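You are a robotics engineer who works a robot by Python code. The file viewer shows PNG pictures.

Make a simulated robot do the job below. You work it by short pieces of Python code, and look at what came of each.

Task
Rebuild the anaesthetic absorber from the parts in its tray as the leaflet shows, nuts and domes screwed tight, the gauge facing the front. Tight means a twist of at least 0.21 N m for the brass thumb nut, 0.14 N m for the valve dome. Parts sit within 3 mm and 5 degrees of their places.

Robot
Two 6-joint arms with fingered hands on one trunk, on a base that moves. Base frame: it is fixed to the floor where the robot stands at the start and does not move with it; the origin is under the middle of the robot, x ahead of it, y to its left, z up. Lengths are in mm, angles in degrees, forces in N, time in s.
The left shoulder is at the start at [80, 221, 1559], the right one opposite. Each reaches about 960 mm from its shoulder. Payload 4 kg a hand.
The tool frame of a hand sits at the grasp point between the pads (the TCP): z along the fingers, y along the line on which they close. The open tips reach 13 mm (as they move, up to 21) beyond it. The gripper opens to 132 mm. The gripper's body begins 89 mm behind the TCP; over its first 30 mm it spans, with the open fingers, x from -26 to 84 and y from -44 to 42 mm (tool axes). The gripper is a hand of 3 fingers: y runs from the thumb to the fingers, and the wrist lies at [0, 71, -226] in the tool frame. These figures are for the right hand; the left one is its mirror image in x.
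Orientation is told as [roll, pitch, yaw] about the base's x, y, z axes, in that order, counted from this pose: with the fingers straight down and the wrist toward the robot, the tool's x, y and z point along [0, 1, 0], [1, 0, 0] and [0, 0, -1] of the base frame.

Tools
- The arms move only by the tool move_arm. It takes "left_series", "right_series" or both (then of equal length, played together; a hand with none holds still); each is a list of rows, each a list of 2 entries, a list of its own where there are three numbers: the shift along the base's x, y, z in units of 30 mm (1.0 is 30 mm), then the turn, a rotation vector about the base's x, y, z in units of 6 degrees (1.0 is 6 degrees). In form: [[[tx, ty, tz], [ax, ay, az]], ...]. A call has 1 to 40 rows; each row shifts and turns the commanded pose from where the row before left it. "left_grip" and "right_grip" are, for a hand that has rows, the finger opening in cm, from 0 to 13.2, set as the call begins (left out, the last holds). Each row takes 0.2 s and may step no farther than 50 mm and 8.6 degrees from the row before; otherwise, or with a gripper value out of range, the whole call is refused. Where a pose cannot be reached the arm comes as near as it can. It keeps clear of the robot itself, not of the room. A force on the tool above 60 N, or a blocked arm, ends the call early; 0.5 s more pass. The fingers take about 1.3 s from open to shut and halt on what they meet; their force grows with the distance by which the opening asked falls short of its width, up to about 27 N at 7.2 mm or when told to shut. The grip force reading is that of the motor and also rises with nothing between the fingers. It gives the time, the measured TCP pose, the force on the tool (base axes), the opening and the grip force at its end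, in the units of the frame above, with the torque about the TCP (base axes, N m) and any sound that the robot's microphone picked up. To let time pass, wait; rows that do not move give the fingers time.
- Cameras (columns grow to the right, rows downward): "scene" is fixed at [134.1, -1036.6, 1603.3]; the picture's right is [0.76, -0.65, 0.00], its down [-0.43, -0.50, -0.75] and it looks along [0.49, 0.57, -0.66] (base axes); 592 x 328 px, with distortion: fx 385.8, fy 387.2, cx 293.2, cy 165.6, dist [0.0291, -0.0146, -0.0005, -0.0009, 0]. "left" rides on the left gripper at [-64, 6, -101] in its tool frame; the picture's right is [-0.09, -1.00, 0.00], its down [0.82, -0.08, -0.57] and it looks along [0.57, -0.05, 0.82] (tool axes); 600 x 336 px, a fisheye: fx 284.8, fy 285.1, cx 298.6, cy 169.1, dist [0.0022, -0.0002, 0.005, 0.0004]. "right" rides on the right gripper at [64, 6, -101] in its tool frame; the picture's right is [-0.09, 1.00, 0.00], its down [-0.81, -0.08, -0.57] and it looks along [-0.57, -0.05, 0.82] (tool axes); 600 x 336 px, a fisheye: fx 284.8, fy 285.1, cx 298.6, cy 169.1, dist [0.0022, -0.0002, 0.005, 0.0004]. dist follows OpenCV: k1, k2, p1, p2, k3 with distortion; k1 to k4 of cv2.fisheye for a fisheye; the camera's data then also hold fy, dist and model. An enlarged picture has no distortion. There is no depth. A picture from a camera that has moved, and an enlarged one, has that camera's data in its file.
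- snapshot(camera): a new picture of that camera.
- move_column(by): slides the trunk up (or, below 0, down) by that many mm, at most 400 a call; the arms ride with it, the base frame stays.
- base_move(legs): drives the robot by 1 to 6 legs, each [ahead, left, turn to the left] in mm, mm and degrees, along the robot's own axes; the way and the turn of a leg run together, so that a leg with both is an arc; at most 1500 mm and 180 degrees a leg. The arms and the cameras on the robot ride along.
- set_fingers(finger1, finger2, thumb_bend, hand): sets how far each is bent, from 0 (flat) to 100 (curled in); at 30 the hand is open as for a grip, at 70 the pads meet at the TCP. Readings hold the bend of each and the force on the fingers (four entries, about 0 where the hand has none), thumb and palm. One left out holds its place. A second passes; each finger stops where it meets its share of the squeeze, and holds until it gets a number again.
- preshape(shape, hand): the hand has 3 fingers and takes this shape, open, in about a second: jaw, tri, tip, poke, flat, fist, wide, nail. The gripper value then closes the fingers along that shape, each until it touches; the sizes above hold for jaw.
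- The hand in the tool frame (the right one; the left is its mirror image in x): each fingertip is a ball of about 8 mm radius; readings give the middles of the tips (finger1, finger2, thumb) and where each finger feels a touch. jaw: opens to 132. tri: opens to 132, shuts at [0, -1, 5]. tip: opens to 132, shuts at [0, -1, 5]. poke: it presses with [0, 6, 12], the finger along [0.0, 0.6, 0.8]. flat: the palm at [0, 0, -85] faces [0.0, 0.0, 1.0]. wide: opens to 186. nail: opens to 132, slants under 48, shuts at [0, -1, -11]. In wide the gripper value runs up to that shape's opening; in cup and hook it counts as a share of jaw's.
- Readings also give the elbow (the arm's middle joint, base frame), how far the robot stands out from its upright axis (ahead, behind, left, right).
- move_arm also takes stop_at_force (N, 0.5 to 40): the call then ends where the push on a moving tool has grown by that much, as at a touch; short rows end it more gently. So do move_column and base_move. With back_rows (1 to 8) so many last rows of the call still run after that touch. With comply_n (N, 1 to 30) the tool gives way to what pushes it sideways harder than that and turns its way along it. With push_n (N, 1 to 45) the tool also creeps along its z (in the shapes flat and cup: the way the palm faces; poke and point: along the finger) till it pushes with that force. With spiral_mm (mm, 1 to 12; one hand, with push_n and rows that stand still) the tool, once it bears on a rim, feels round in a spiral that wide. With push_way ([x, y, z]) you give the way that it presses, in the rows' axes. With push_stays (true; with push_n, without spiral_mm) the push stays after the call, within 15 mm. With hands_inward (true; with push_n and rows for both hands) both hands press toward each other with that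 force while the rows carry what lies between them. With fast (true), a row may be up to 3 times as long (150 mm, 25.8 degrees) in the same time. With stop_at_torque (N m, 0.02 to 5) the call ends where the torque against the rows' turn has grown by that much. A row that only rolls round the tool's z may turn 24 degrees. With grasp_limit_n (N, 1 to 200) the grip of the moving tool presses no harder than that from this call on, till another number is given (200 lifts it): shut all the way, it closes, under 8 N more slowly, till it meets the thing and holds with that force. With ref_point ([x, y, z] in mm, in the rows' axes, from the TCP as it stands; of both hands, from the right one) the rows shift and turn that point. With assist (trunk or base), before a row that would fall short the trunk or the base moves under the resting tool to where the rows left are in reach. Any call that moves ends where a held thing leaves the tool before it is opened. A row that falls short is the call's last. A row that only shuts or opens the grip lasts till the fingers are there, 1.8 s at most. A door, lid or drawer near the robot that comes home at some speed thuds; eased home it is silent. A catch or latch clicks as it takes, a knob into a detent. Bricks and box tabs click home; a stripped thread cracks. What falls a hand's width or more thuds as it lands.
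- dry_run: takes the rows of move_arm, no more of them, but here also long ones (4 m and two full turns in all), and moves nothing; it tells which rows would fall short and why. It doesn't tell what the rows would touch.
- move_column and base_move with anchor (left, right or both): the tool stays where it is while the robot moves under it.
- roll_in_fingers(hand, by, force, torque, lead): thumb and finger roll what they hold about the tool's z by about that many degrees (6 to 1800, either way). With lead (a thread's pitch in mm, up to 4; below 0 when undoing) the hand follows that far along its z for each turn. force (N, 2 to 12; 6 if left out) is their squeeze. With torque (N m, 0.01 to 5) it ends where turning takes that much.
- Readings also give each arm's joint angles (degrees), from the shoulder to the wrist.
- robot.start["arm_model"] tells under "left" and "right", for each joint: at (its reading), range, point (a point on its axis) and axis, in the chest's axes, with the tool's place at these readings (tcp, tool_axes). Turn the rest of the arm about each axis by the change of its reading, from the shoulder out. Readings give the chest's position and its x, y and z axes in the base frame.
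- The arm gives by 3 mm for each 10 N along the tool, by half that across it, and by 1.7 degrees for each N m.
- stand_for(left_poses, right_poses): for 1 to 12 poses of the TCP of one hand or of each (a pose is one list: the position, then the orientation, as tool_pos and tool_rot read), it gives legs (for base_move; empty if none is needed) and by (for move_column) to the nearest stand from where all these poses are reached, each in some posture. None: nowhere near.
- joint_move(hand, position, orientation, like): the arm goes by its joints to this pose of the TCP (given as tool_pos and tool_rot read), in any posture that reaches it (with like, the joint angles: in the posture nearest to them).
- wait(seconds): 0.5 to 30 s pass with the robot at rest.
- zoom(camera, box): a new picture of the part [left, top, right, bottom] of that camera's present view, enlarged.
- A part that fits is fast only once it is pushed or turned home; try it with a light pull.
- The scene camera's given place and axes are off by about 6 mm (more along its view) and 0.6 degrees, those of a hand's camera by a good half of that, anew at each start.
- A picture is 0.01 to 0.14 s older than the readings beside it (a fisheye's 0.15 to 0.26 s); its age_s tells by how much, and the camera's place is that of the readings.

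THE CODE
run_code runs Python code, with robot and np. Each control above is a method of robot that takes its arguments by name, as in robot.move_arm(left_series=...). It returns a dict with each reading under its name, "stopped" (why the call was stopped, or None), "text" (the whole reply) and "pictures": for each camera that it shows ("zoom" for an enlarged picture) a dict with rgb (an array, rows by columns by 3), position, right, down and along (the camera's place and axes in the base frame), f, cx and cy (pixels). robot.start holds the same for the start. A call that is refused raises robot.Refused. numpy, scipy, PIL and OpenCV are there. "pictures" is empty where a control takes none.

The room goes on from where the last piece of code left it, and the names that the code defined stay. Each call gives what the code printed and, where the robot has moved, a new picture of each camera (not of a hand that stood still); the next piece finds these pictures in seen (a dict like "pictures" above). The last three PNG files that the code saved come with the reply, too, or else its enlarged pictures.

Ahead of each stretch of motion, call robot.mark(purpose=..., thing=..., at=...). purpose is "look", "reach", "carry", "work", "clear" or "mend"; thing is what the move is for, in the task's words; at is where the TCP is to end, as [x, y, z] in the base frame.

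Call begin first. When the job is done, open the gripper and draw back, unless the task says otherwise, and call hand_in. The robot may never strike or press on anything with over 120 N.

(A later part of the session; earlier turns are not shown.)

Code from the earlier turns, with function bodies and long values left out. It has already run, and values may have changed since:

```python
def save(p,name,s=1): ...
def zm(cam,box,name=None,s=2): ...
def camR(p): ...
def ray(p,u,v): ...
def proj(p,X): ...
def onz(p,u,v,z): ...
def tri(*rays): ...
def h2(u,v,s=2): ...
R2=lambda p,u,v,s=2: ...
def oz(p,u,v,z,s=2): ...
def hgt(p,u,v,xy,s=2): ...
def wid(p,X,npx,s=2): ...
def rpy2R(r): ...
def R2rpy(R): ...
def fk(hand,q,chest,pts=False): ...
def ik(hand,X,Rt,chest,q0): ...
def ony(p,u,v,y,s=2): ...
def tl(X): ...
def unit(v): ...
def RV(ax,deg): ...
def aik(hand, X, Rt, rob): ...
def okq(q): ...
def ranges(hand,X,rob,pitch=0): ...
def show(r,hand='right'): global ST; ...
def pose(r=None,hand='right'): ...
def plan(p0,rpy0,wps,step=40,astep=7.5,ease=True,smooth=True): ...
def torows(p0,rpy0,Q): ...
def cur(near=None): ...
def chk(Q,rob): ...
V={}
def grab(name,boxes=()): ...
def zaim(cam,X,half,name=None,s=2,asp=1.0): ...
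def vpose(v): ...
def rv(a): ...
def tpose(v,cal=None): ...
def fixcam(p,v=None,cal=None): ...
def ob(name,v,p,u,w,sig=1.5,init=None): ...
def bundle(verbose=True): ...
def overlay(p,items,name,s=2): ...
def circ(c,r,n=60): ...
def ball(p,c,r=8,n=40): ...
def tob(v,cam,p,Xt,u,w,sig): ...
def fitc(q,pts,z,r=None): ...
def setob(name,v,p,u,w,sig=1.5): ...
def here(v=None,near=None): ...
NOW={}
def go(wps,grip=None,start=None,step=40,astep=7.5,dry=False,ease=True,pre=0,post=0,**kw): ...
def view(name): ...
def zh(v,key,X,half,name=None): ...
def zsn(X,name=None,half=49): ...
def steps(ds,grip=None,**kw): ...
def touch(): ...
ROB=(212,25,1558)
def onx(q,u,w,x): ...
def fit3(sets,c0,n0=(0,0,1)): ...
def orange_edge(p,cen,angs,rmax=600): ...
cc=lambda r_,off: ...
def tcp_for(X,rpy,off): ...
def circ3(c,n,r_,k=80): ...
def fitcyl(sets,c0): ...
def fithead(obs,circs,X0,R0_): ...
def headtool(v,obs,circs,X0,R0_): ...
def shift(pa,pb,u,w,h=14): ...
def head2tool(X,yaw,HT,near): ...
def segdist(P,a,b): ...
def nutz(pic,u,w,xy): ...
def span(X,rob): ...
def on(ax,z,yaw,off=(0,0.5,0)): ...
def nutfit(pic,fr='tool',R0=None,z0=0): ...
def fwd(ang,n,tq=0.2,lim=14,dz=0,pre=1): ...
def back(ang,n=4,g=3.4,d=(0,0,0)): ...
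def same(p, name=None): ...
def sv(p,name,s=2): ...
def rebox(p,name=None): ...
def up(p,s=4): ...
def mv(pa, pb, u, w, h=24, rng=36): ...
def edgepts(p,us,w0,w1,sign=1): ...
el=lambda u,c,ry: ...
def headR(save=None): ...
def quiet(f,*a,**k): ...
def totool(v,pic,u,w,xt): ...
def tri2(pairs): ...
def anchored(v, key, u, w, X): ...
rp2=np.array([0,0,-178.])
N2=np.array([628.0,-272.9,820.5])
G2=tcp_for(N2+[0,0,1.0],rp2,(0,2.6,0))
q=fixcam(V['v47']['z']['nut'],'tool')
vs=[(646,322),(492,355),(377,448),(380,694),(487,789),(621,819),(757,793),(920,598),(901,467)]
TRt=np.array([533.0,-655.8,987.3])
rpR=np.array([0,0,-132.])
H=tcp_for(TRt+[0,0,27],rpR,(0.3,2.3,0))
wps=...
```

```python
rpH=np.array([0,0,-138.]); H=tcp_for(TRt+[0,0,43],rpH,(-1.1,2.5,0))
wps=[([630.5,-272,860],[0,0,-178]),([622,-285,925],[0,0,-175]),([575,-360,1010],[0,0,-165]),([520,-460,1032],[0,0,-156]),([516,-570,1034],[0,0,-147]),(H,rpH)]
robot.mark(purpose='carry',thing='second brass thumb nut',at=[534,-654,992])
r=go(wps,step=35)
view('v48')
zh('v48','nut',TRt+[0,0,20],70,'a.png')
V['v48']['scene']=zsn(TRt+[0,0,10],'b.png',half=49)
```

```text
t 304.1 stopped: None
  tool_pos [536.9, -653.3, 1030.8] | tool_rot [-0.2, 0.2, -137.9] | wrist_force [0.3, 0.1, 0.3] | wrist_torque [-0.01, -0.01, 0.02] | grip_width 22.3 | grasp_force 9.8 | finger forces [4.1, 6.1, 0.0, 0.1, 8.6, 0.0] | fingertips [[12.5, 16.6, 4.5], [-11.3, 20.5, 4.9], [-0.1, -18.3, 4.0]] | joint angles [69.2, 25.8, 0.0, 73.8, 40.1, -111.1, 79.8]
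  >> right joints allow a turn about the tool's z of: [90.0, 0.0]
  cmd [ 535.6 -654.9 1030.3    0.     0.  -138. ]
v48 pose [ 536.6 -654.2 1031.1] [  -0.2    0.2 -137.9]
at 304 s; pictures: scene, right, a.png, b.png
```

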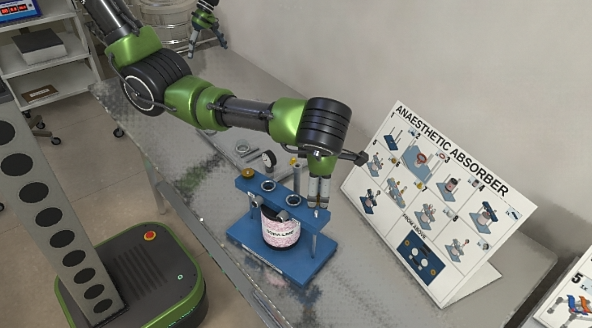

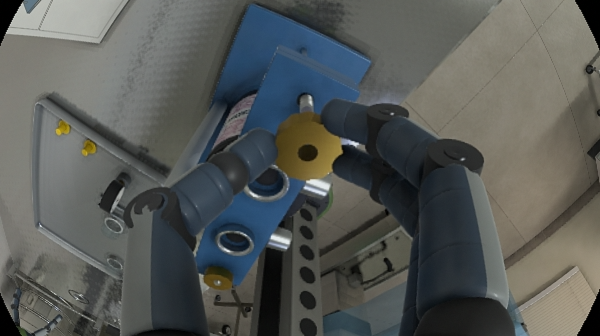

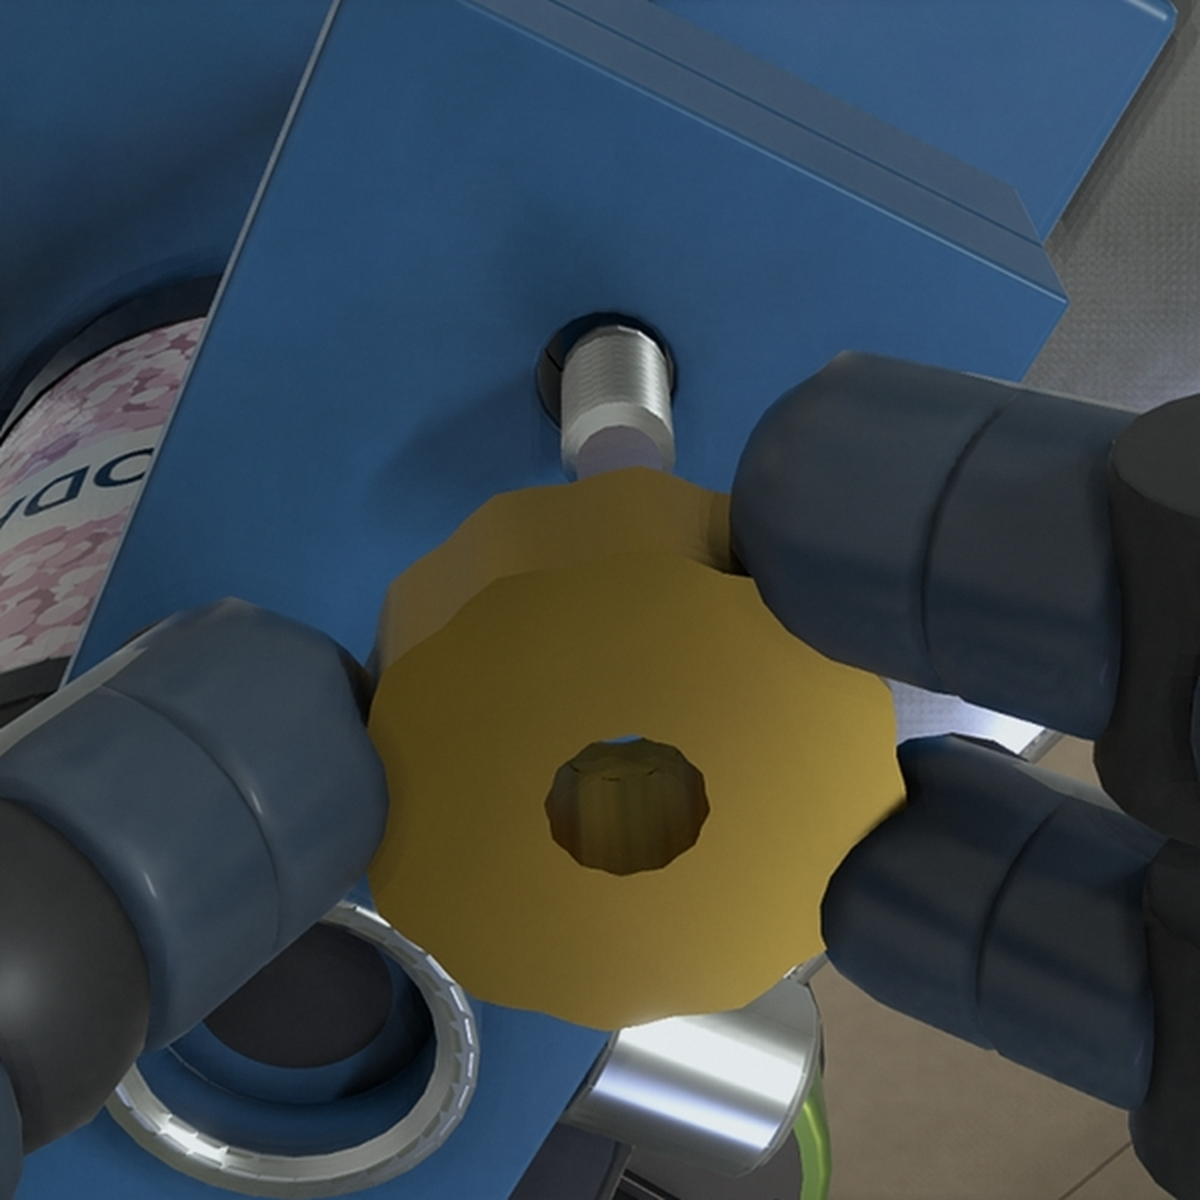

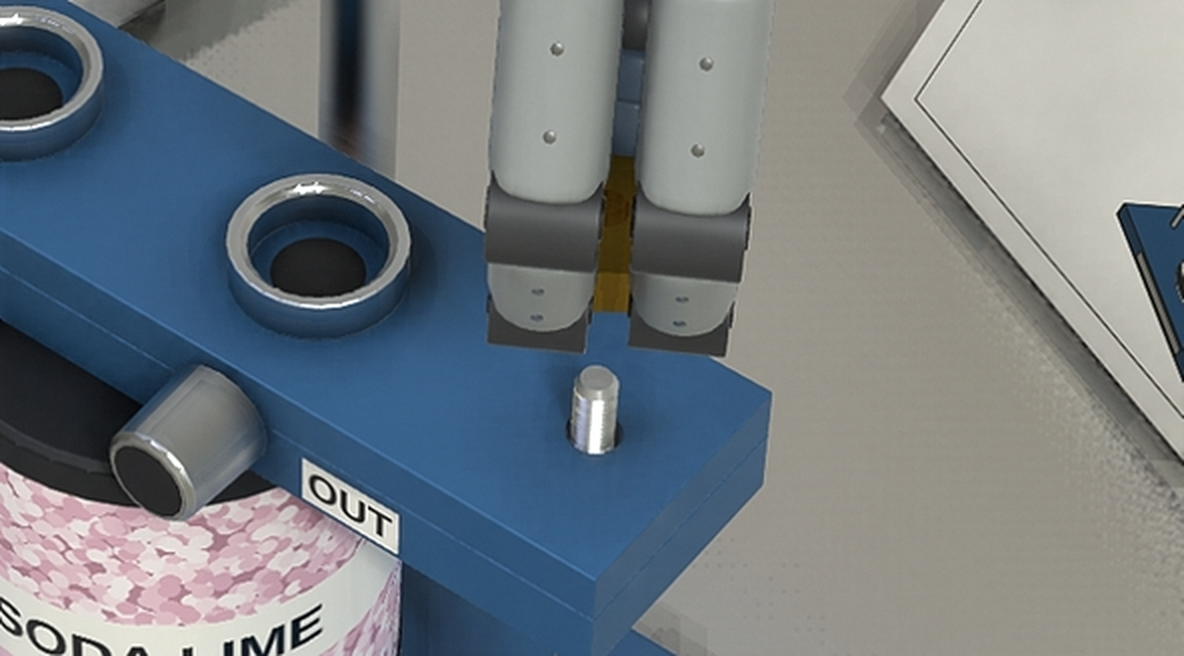

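```python
q=fixcam(V['v48']['z']['nut'],'v48'); s=fixcam(V['v48']['scene'])
print('rod',oz(q,618.5,465,987.3),tri2([(q,618.5,465),(s,596,377)]))
print('corner RF',tri2([(q,1068,301),(s,597,581)]))
hole=[(535,378),(545,345),(570,320),(607,311),(645,322),(670,348),(678,380),(547,413)]
for z in (969,970,971,972): print('hole',z,fitc(q,hole,z)[:3], oz(s,595,431,z))
qt=fixcam(V['v48']['z']['nut'],'tool')
vs=[(641,552),(490,580),(378,677),(380,910),(483,1000),(611,1032),(741,1008),(906,803),(891,687)]
for z in (-2,-1,0,1): print(z,fitc(qt,vs,z))
bs=[(639,466),(497,494),(390,583)]
for z in (9,10): print('bot',z,fitc(qt,bs,z,15.1))
```

```text
rod [ 532.8 -655.7  987.3] (array([ 532.9, -655.9,  987.5]), np.float64(0.12))
corner RF (array([ 510.3, -680.9,  972.5]), np.float64(0.33))
hole 969 (array([ 532.6, -654.6,  969. ]), np.float64(5.38), 0.1) [ 535.9 -653.9  969. ]
hole 970 (array([ 532.9, -654.9,  970. ]), np.float64(5.34), 0.1) [ 535.3 -654.5  970. ]
hole 971 (array([ 533.1, -655.2,  971. ]), np.float64(5.31), 0.1) [ 534.7 -655.1  971. ]
hole 972 (array([ 533.4, -655.5,  972. ]), np.float64(5.28), 0.1) [ 534.  -655.7  972. ]
-2 (array([-0.8,  3.3, -2. ]), np.float64(14.85), 0.26, array([626.7, 806.9]))
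-1 (array([-1.4,  3.2, -1. ]), np.float64(15.0), 0.27, array([626.7, 806.9]))
0 (array([-2. ,  3.2,  0. ]), np.float64(15.14), 0.27, array([626.7, 806.9]))
1 (array([-2.6,  3.2,  1. ]), np.float64(15.29), 0.27, array([626.7, 806.9]))
bot 9 (array([-1.4,  3.1,  9. ]), 15.1, 0.02, array([618.5, 715.2]))
bot 10 (array([-1.8,  3. , 10. ]), 15.1, 0.03, array([617.4, 713.2]))
at 304 s; pictures: none, as the robot has not moved
```

```python
NOW['pose']=here('v48',-138)
AXR=np.array([532.9,-655.8]); OFF2=(-1.5,3.2,0)
r=go([on(AXR,1006,-128,OFF2)],step=10,astep=5)
view('v49'); X,R=tpose('v49'); print('nut at',X+R@np.array([-1.5,3.2,13.9]))
zh('v49','nut',TRt+[0,0,15],60,'a.png')
```

```text
t 306.1 stopped: None
  tool_pos [535.3, -655.5, 1005.7] | tool_rot [0.3, 0.1, -128.0] | wrist_force [0.0, 0.8, -0.8] | wrist_torque [0.0, -0.03, 0.02] | grip_width 21.2 | grasp_force 10.2 | finger forces [3.7, 5.6, 0.1, 0.0, 7.9, 0.0] | fingertips [[12.5, 16.6, 4.5], [-11.9, 19.7, 5.1], [-0.3, -18.9, 3.3]] | joint angles [68.9, 27.5, 0.0, 67.1, 37.0, -112.7, 68.1]
  >> right joints allow a turn about the tool's z of: [100.0, 0.0]
  cmd [ 536.1 -654.2 1006.     0.     0.  -128. ]
v49 pose [ 535.6 -656.1 1006.4] [   0.3    0.  -127.9]
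nut at [ 532.5 -657.7  992.5]
at 306 s; pictures: scene, right, a.png
```

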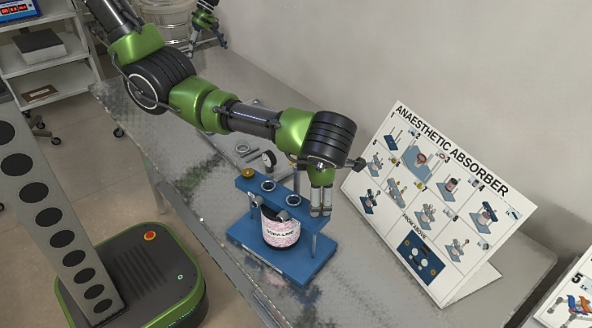

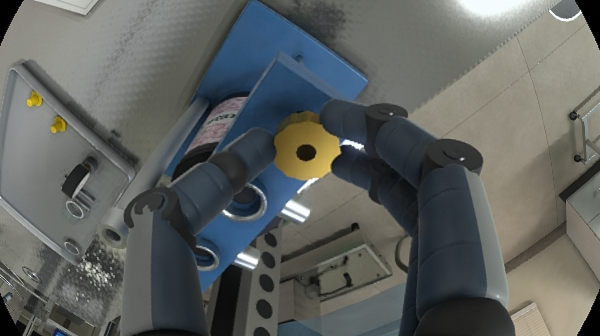

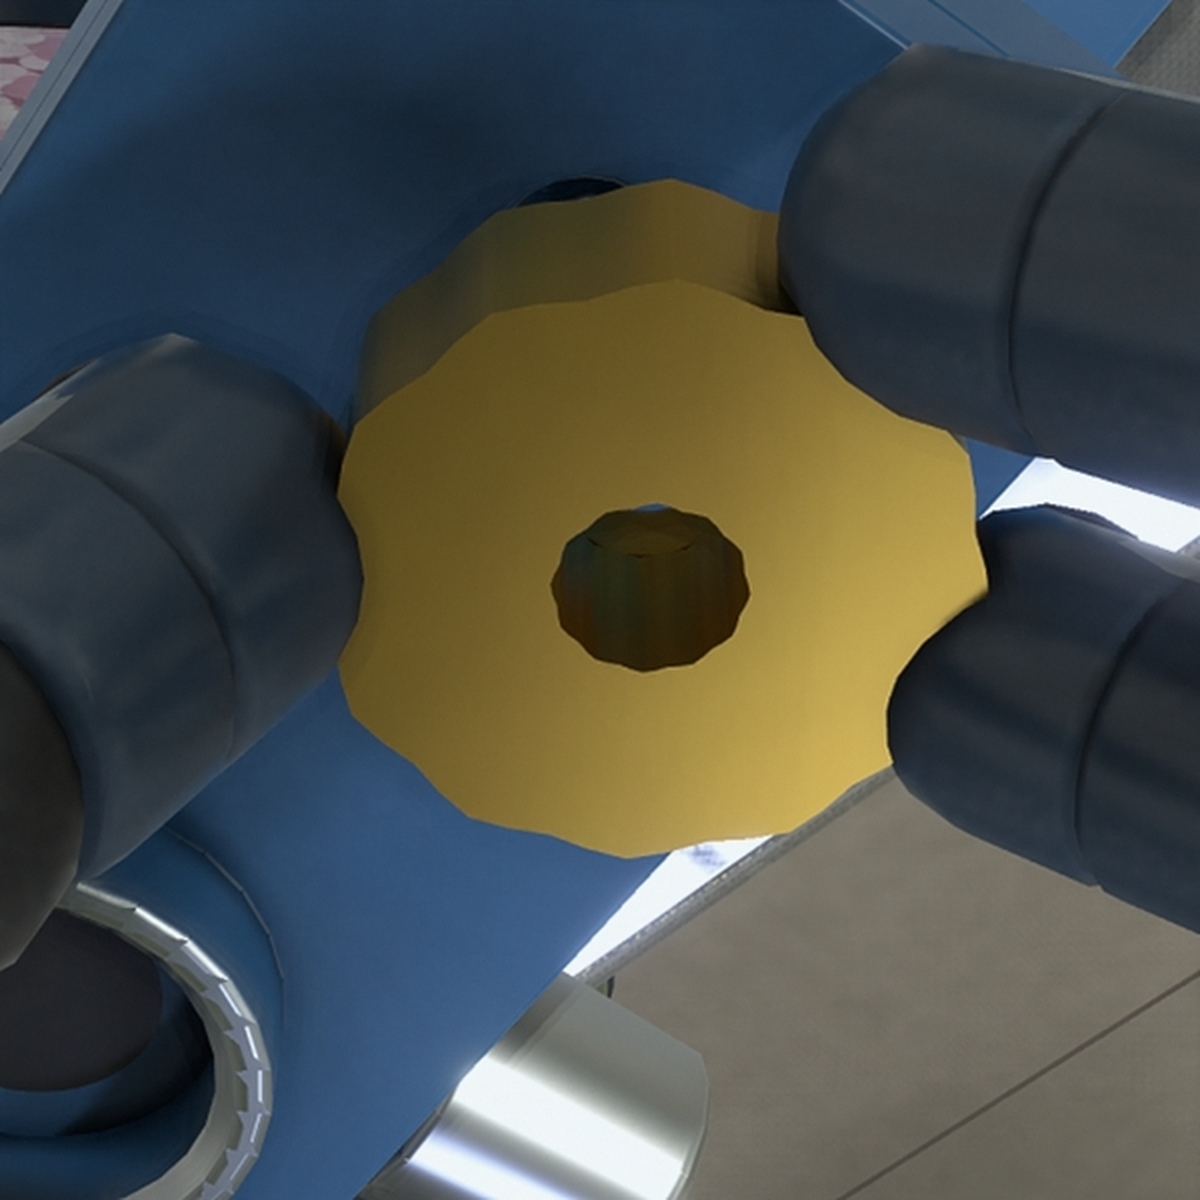

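```python
q=fixcam(V['v49']['z']['nut'],'v49')
P=np.array([oz(q,u,w,972.3) for u,w in ((522,203),(556,183),(590,177),(624,184))]); print(P.round(1), np.linalg.norm(P[:,:2]-[533.5,-655.6],axis=1).round(2))
print(fitc(q,[(522,203),(556,183),(590,177),(624,184)],972.3,5.28))
qt=fixcam(V['v49']['z']['nut'],'tool')
print(fitc(qt,[(678,280),(492,313),(358,423),(352,715),(472,820),(628,858),(789,833),(987,592),(969,457)],-0.8))
```

```text
[[ 539.5 -654.9  972.3]
 [ 539.1 -657.1  972.3]
 [ 538.1 -658.6  972.3]
 [ 536.5 -659.7  972.3]] [6.  5.8 5.5 5.1]
(array([ 534.2, -655. ,  972.3]), 5.28, 0.03, array([588.9, 268.2]))
(array([-1.3,  2.5, -0.8]), np.float64(15.0), 0.11, array([649.5, 589.4]))
at 306 s; pictures: none, as the robot has not moved
```

```python
r=steps([[0.5,1.8,-1.5],-2.5]+[-2]*7,stop_at_force=4)
touch()
view('v50')
zh('v50','nut',TRt+[0,0,5],60,'a.png')
print(nutfit(V['v50']['z']['nut'])); d=headR('b.png')
```

```text
t 308.4 stopped: stopped in row 9 (right hand): the force on the tool changed by as much as was asked; the commanded pose now lies on the row's line, as far along as the tool got
  tool_pos [538.1, -655.4, 990.9] | tool_rot [0.3, 0.1, -127.9] | wrist_force [1.3, -1.5, -1.2] | wrist_torque [0.03, 0.02, 0.01] | grip_width 20.8 | grasp_force 10.6 | finger forces [5.2, 6.3, 0.1, 0.1, 7.7, 0.0] | fingertips [[12.5, 16.6, 4.5], [-11.9, 19.7, 5.1], [-0.3, -18.9, 3.3]] | joint angles [68.7, 27.4, 0.0, 64.8, 36.4, -110.7, 66.8]
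  >> right joints allow a turn about the tool's z of: [100.0, -10.0] / stopped in row 9 (right hand): the force on the tool changed by as much as was asked; the commanded pose now lies on the row's line, as far along as the tool got
  touch [[6.1, 13.5, 5.5], [-9.5, 14.3, 5.1], [0.1, -11.6, 3.8]] mean force None
v50 pose [ 537.5 -655.3  991.4] [   0.3    0.  -127.9]
{'c': array([-1.3,  2.9]), 'r': np.float64(14.667), 'phase': np.float64(10.1), 'rms': 1.11}
   head {'cRB': (16.0, -7.1), 'cRF': (4.0, 31.4), 'out': (6.0, -6.6), 'port': (10.5, 0.4), 'seatR': (3.5, -6.1), 'lime': (3.0, 1.4)}
at 308 s; pictures: scene, right, a.png, b.png
```

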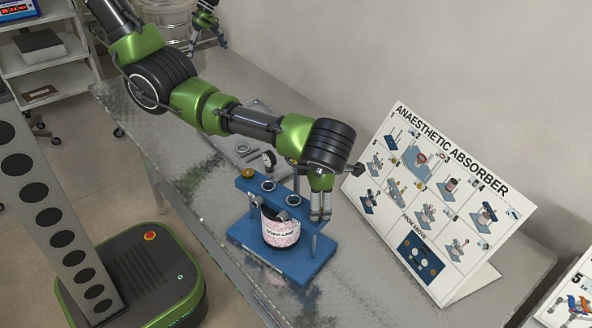

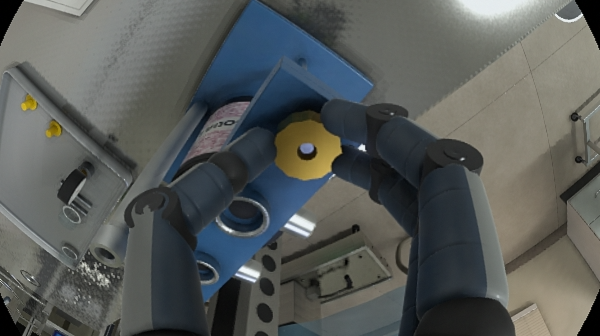

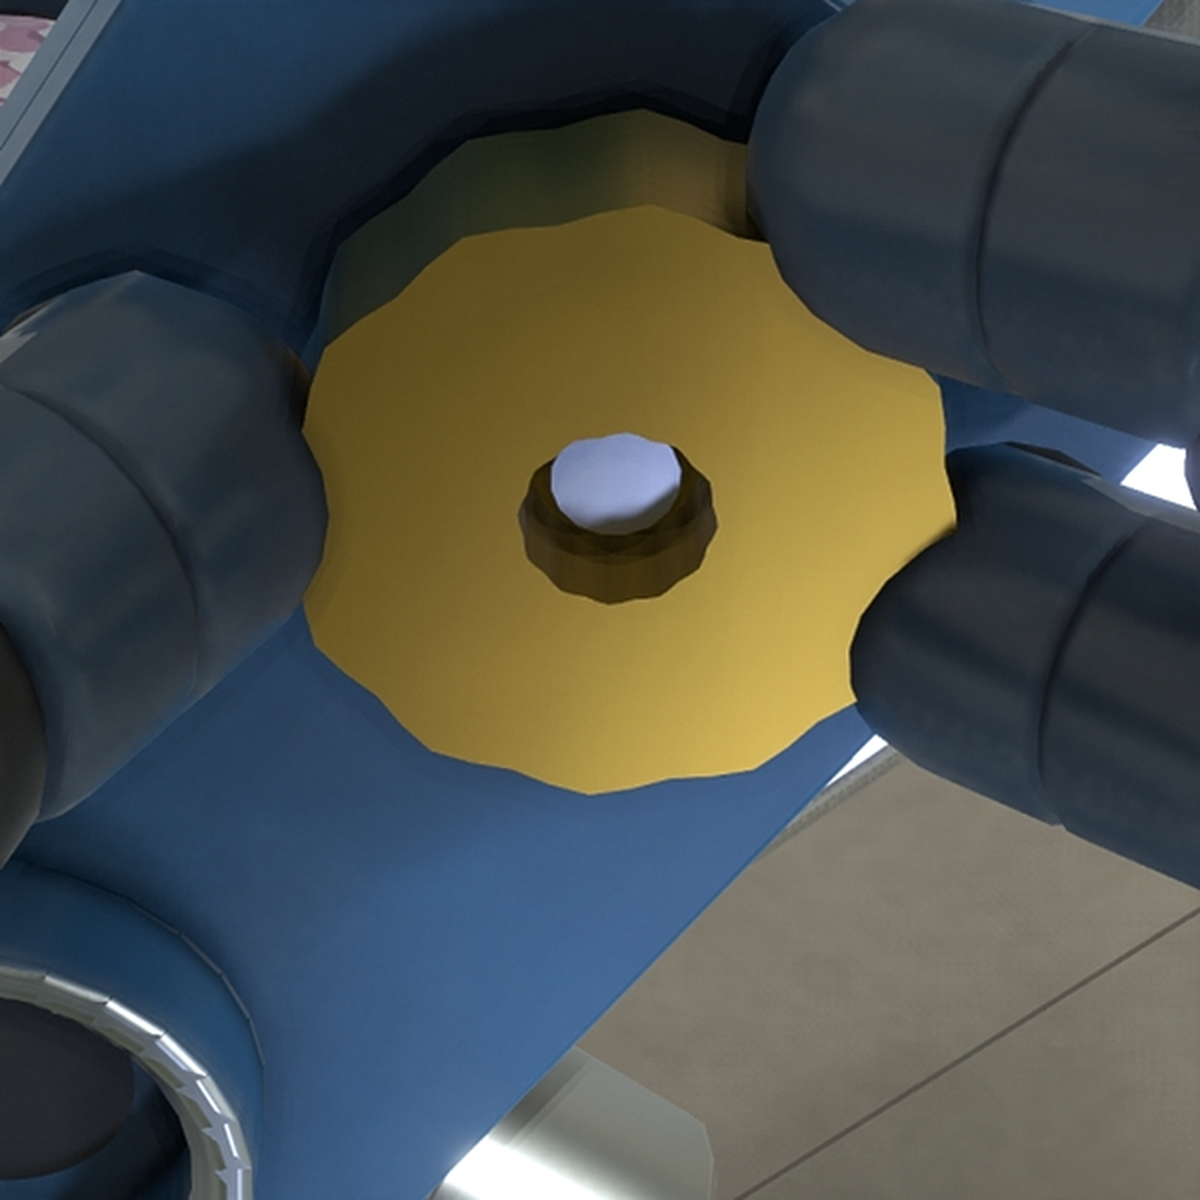

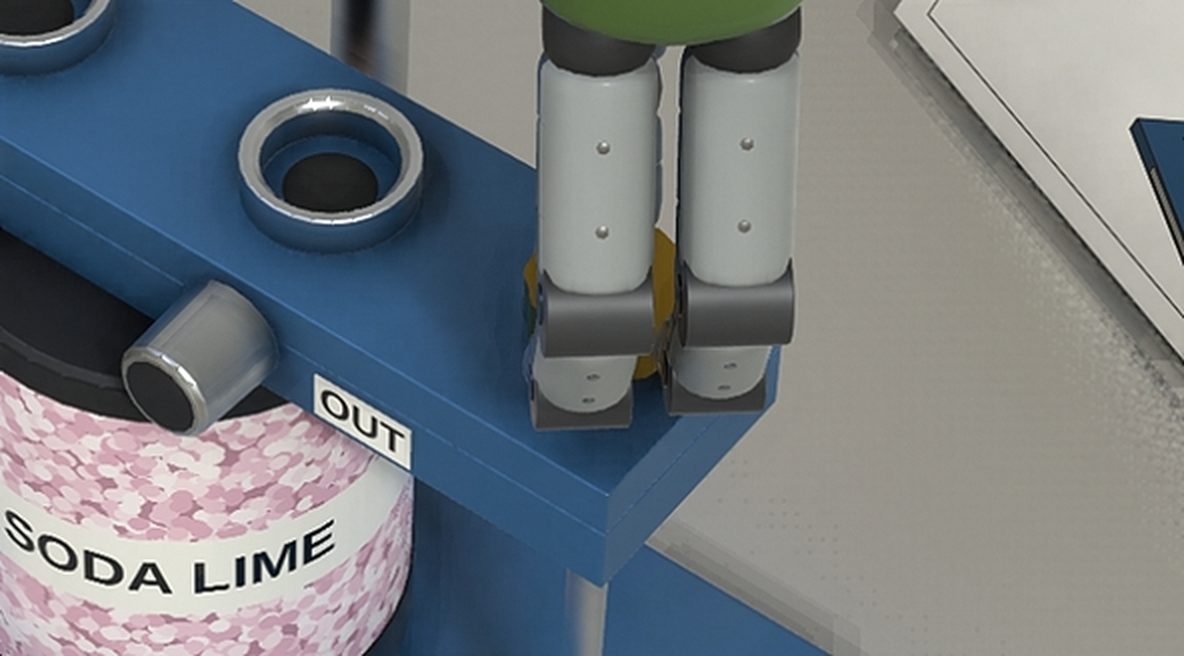

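```python
robot.mark(purpose='work',thing='right brass thumb nut',at=[533,-656,988])
R=rpy2R([0,0,-128]); ref=(R@np.array([-1.3,2.9,0])).tolist()
r=quiet(steps,[[0,0,-0.6/12,0,0,-100/12]]*12,stop_at_torque=0.2,ref_point=ref)
view('v51')
zh('v51','nut',TRt+[0,0,5],60,'a.png')
print(nutfit(V['v51']['z']['nut'])); d=headR('b.png')
```

```text
t 311.3 None pos [533.0, -658.1, 991.6] yaw 132.3 F [-2.1, -2.9, -1.9] T [0.0, 0.03, 0.05] w 21.0 gf 10.1 []
v51 pose [ 532.5 -658.9  991.9] [  0.1  -0.3 132.3]
{'c': array([-1. ,  2.3]), 'r': np.float64(14.595), 'phase': np.float64(9.1), 'rms': 0.89}
   head {'cRB': (2.0, 32.4), 'cRF': (4.0, 30.9), 'out': (6.0, -7.1), 'port': (10.5, -0.1), 'seatR': (3.5, -6.6), 'lime': (3.0, 0.9)}
at 311 s; pictures: scene, right, a.png, b.png
```

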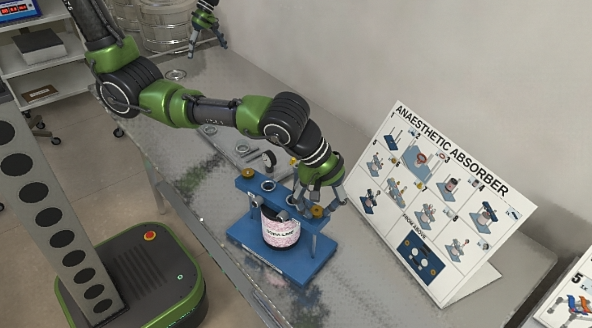

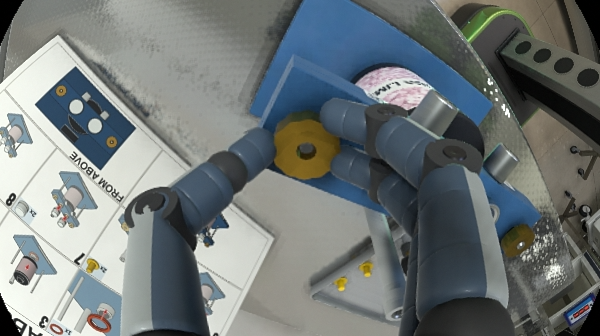

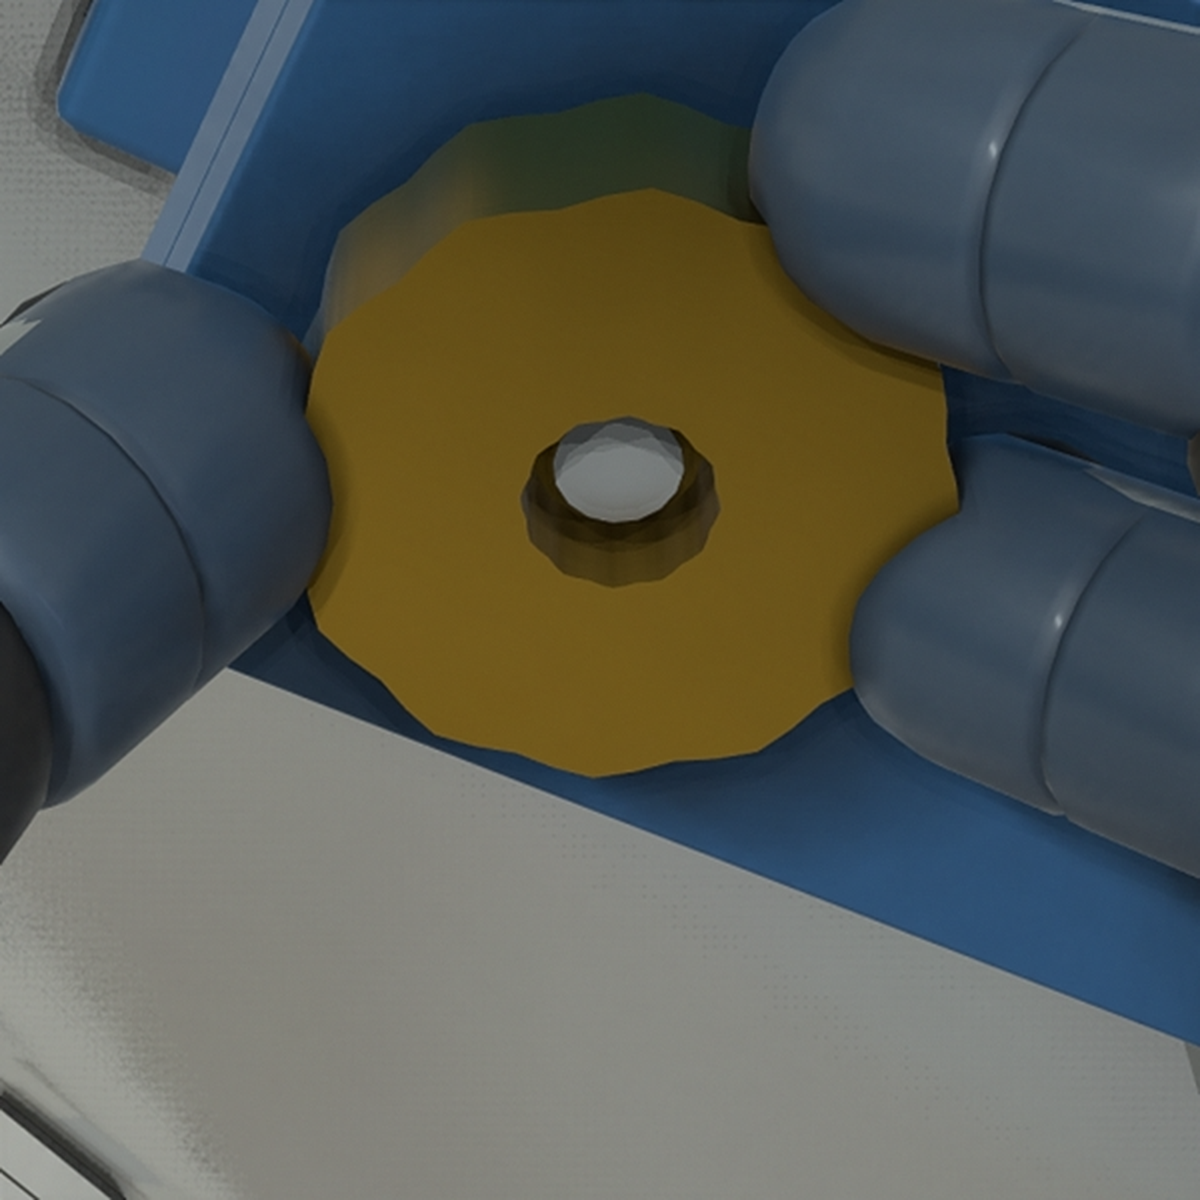

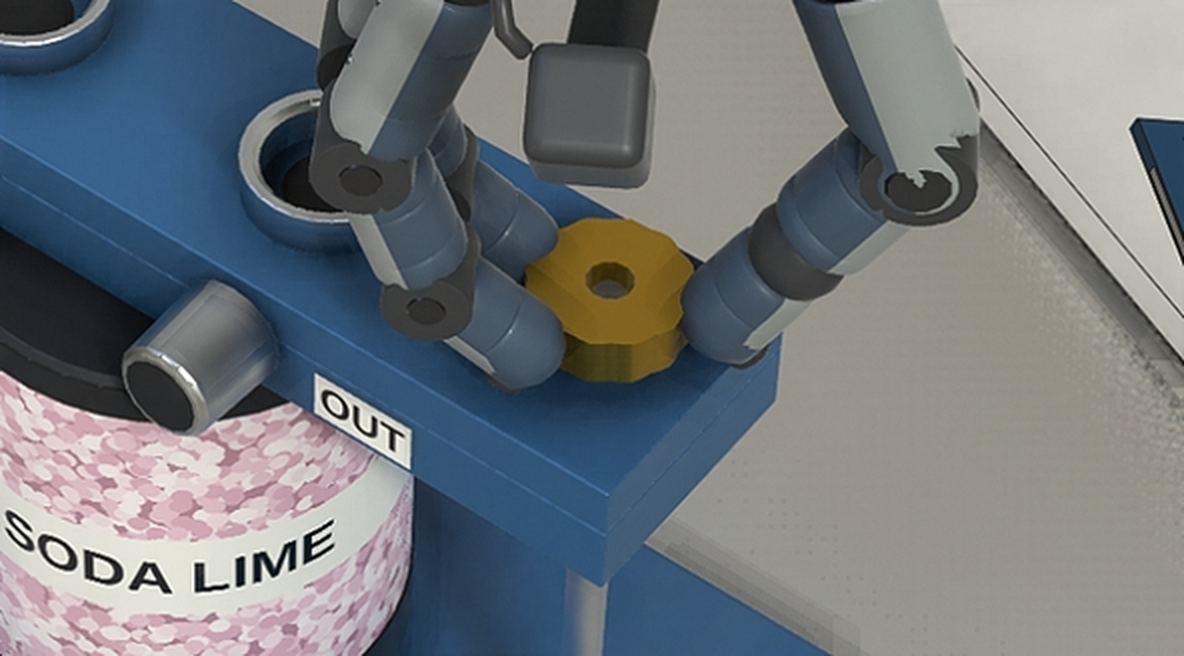

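```python
quiet(steps,[[0]*6,[-1.1,2.5,-0.7]]+[[0,0,0,0,0,20]]*5,grip=3.4)
r=quiet(fwd,100,6,0.2,14)
for i in range(4):
    quiet(back,100,5,3.4,(0,0,-0.45))
    r=quiet(fwd,100,6,0.2,14)
    if r['stopped'] or abs(r['right_wrist_torque'][2])>0.1: break
touch()
view('v52')
zh('v52','nut',TRt+[0,0,0],60,'a.png')
print(nutfit(V['v52']['z']['nut'])); d=headR('b.png')
```

```text
t 314.2 None pos [534.5, -654.4, 992.1] yaw -128.1 F [0.1, -0.2, -1.0] T [-0.02, 0.01, 0.01] w 33.8 gf 0.1 []
  t 317.0 None pos [534.0, -656.2, 991.3] yaw 132.1 F [1.0, -1.2, -0.6] T [0.03, 0.02, 0.07] w 20.5 gf 13.6 []
  t 319.6 None pos [534.0, -654.3, 990.3] yaw -127.9 F [-1.0, -0.1, 0.0] T [0.01, -0.02, -0.04] w 34.5 gf 0.0 []
  t 322.1 None pos [532.9, -655.6, 990.4] yaw 132.4 F [0.6, -1.0, 0.6] T [0.04, 0.07, 0.03] w 21.1 gf 13.9 []
  t 324.7 None pos [533.2, -655.1, 990.9] yaw -128.0 F [0.3, -0.1, 0.5] T [-0.04, -0.02, 0.03] w 33.9 gf 0.1 []
  t 327.1 None pos [533.0, -656.9, 989.5] yaw 132.3 F [-3.3, -0.6, 0.6] T [0.0, 0.01, 0.04] w 21.1 gf 14.0 []
  t 329.8 None pos [534.5, -656.3, 991.0] yaw -128.1 F [-0.5, -0.4, -0.3] T [0.04, 0.03, 0.0] w 32.8 gf 0.1 []
  t 332.2 None pos [533.4, -656.0, 988.3] yaw 131.7 F [-2.7, -0.6, 0.4] T [0.05, 0.02, 0.06] w 21.1 gf 14.4 []
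  t 334.8 None pos [536.2, -654.6, 989.2] yaw -128.2 F [-0.7, 0.3, 0.4] T [-0.01, -0.01, -0.01] w 32.4 gf 0.0 []
  t 337.3 None pos [535.3, -655.8, 987.5] yaw 131.9 F [2.2, -1.4, -0.6] T [-0.01, 0.0, 0.02] w 20.3 gf 13.5 []
  touch [[8.9, 12.4, 4.7], [-6.9, 14.1, 4.6], [-0.3, -11.8, 4.5]] mean force None
v52 pose [ 535.  -656.3  987.9] [  0.3   0.  131.9]
{'c': array([0.3, 1.4]), 'r': np.float64(14.819), 'phase': np.float64(-4.0), 'rms': 0.96}
   head {'cRB': (2.5, 26.9), 'cRF': (4.0, 30.9), 'out': (6.0, -7.1), 'port': (10.5, -0.1), 'seatR': (3.5, -6.6), 'lime': (2.5, 0.4)}
at 337 s; pictures: scene, right, a.png, b.png
```

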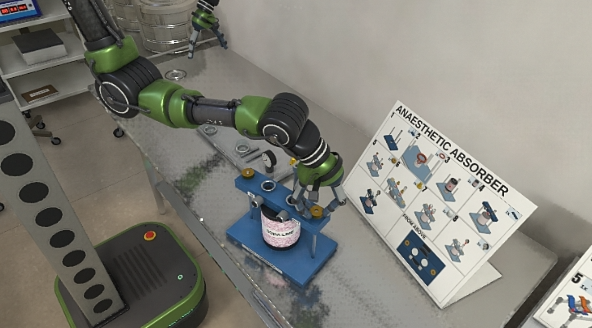

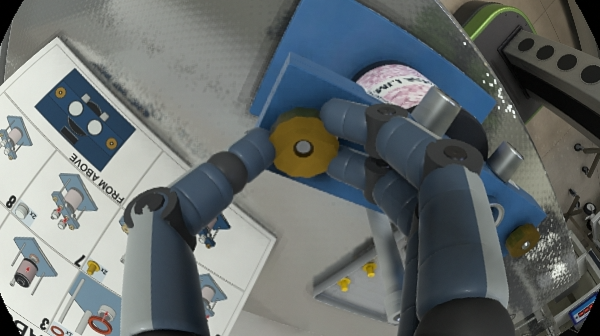

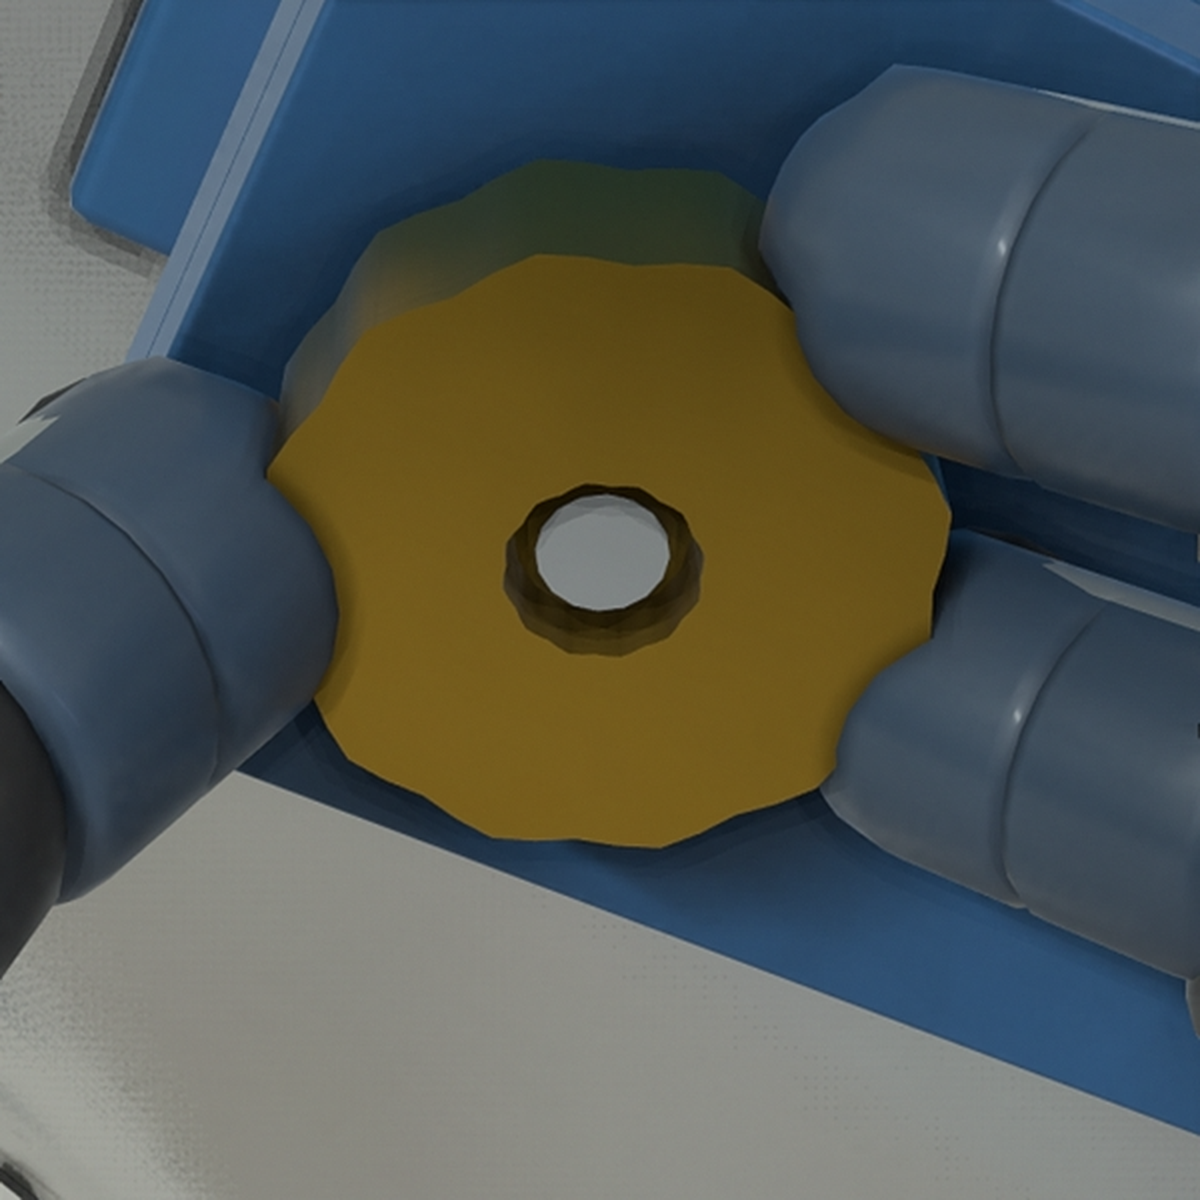

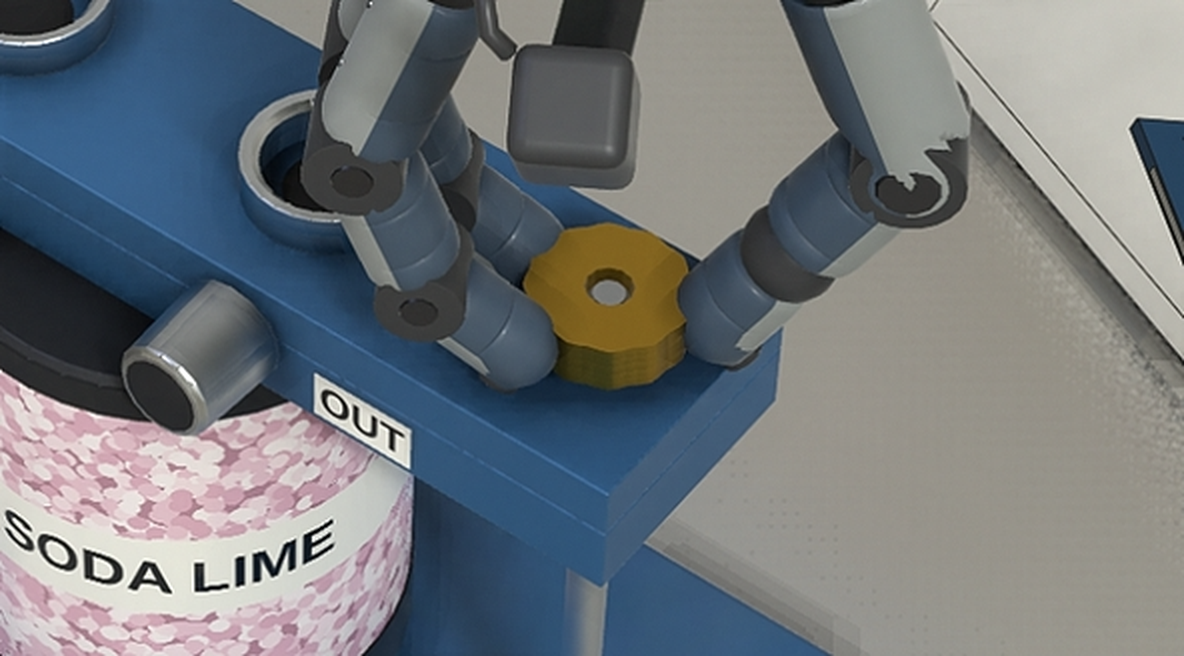

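```python
def headq():
    pb=zsn(np.array([533.,-655.8,975.]),None,half=49); pa=V['v29']['sR']
    o={nm:mv(pa,pb,u,w,h=h,rng=14)[:2] for nm,(u,w,h) in dict(cRFb=(584,580,24),out=(345,428,24),port=(142,400,24),lime=(240,570,24)).items()}
    print('   head',{k:(float(v[0]),float(v[1])) for k,v in o.items()}); return o
headq()
for i in range(7):
    quiet(back,100,5,3.4,(-0.5,0,0) if i==0 else (0,0,0))
    r=quiet(fwd,100,6 if i<4 else 8,0.2,14)
    o=headq()
    if r['stopped'] or abs(r['right_wrist_torque'][2])>0.1: break
touch()
view('v53')
zh('v53','nut',TRt+[0,0,0],60,'a.png')
print(nutfit(V['v53']['z']['nut'])); d=headR('b.png')
```

```text
head {'cRFb': (2.0, -12.1), 'out': (6.0, -7.1), 'port': (10.5, -0.1), 'lime': (2.5, 0.4)}
  t 339.9 None pos [532.8, -654.8, 989.9] yaw -128.0 F [0.0, 0.1, 0.7] T [0.03, -0.02, -0.02] w 33.3 gf 0.1 []
  t 342.4 None pos [534.2, -656.6, 988.5] yaw 131.8 F [2.3, -0.3, 0.8] T [0.05, -0.01, 0.06] w 21.7 gf 14.2 []
   head {'cRFb': (2.5, -12.1), 'out': (6.0, -7.1), 'port': (10.0, -0.6), 'lime': (2.5, 0.4)}
  t 345.0 None pos [533.8, -654.7, 988.8] yaw -127.9 F [-0.4, 0.3, -0.1] T [-0.01, 0.01, 0.01] w 35.0 gf 0.0 []
  t 347.9 None pos [533.6, -654.9, 989.1] yaw 132.1 F [-1.0, 0.3, -0.2] T [0.07, 0.01, -0.01] w 21.8 gf 9.5 []
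   head {'cRFb': (2.5, -12.1), 'out': (6.0, -7.1), 'port': (10.5, -0.1), 'lime': (2.5, 0.4)}
  t 350.7 None pos [532.6, -655.5, 990.8] yaw -128.2 F [-0.1, 0.5, 0.1] T [0.01, 0.03, 0.03] w 34.8 gf 0.1 []
  t 353.2 None pos [533.7, -655.9, 989.5] yaw 131.9 F [1.8, -1.4, 0.2] T [0.04, -0.06, 0.05] w 20.4 gf 13.6 []
   head {'cRFb': (2.5, -11.6), 'out': (6.0, -7.1), 'port': (10.5, -0.1), 'lime': (2.5, 0.4)}
  t 356.5 None pos [533.7, -655.4, 988.1] yaw -128.1 F [-0.2, 0.2, -0.1] T [0.01, 0.0, 0.0] w 33.5 gf 0.0 []
  t 359.6 None pos [533.7, -657.2, 987.9] yaw 131.8 F [0.4, 1.0, -2.8] T [0.01, 0.0, 0.02] w 21.1 gf 14.6 []
   head {'cRFb': (2.5, -11.6), 'out': (6.0, -7.1), 'port': (10.5, -0.1), 'lime': (2.5, 0.4)}
  t 363.0 None pos [533.9, -655.2, 989.3] yaw -128.4 F [0.4, 0.5, -0.7] T [-0.01, -0.03, -0.01] w 35.1 gf 0.0 []
  t 365.8 None pos [534.2, -655.7, 988.3] yaw 132.1 F [-2.2, -0.2, -0.3] T [0.02, 0.01, 0.01] w 20.7 gf 14.6 []
   head {'cRFb': (2.5, -11.6), 'out': (6.0, -7.1), 'port': (10.0, -0.1), 'lime': (2.5, 0.4)}
  t 368.4 None pos [534.3, -655.6, 989.5] yaw -128.1 F [0.4, 0.5, 0.2] T [0.0, -0.03, 0.0] w 35.1 gf 0.2 []
  t 371.8 None pos [533.5, -655.2, 990.0] yaw 131.8 F [-1.8, 1.3, -0.3] T [0.04, 0.01, 0.07] w 21.4 gf 13.9 []
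   head {'cRFb': (1.0, -9.1), 'out': (0.0, -7.1), 'port': (3.0, -2.6), 'lime': (1.0, -1.6)}
  t 376.5 None pos [533.9, -655.5, 988.5] yaw -128.1 F [-0.1, 0.5, -0.1] T [0.03, 0.0, -0.01] w 32.2 gf 0.0 []
  t 379.3 None pos [533.1, -656.0, 988.5] yaw 131.9 F [-2.9, 2.3, 0.0] T [0.04, 0.07, 0.05] w 21.0 gf 13.5 []
   head {'cRFb': (0.5, -8.1), 'out': (-4.0, -4.1), 'port': (-5.0, -5.1), 'lime': (2.5, -3.1)}
  touch [[8.0, 10.2, 4.1], [-8.0, 12.1, 6.0], [-0.2, -14.4, 3.0]] mean force None
v53 pose [ 531.7 -655.6  988.8] [  0.2  -0.1 131.9]
{'c': array([ 0.4, -0.5]), 'r': np.float64(14.462), 'phase': np.float64(-5.7), 'rms': 1.27}
   head {'cRB': (-7.0, 35.9), 'cRF': (-8.0, 35.9), 'out': (-4.0, -4.1), 'port': (-5.0, -5.1), 'seatR': (-4.5, -4.1), 'lime': (2.5, -3.1)}
at 379 s; pictures: scene, a.png, b.png
```

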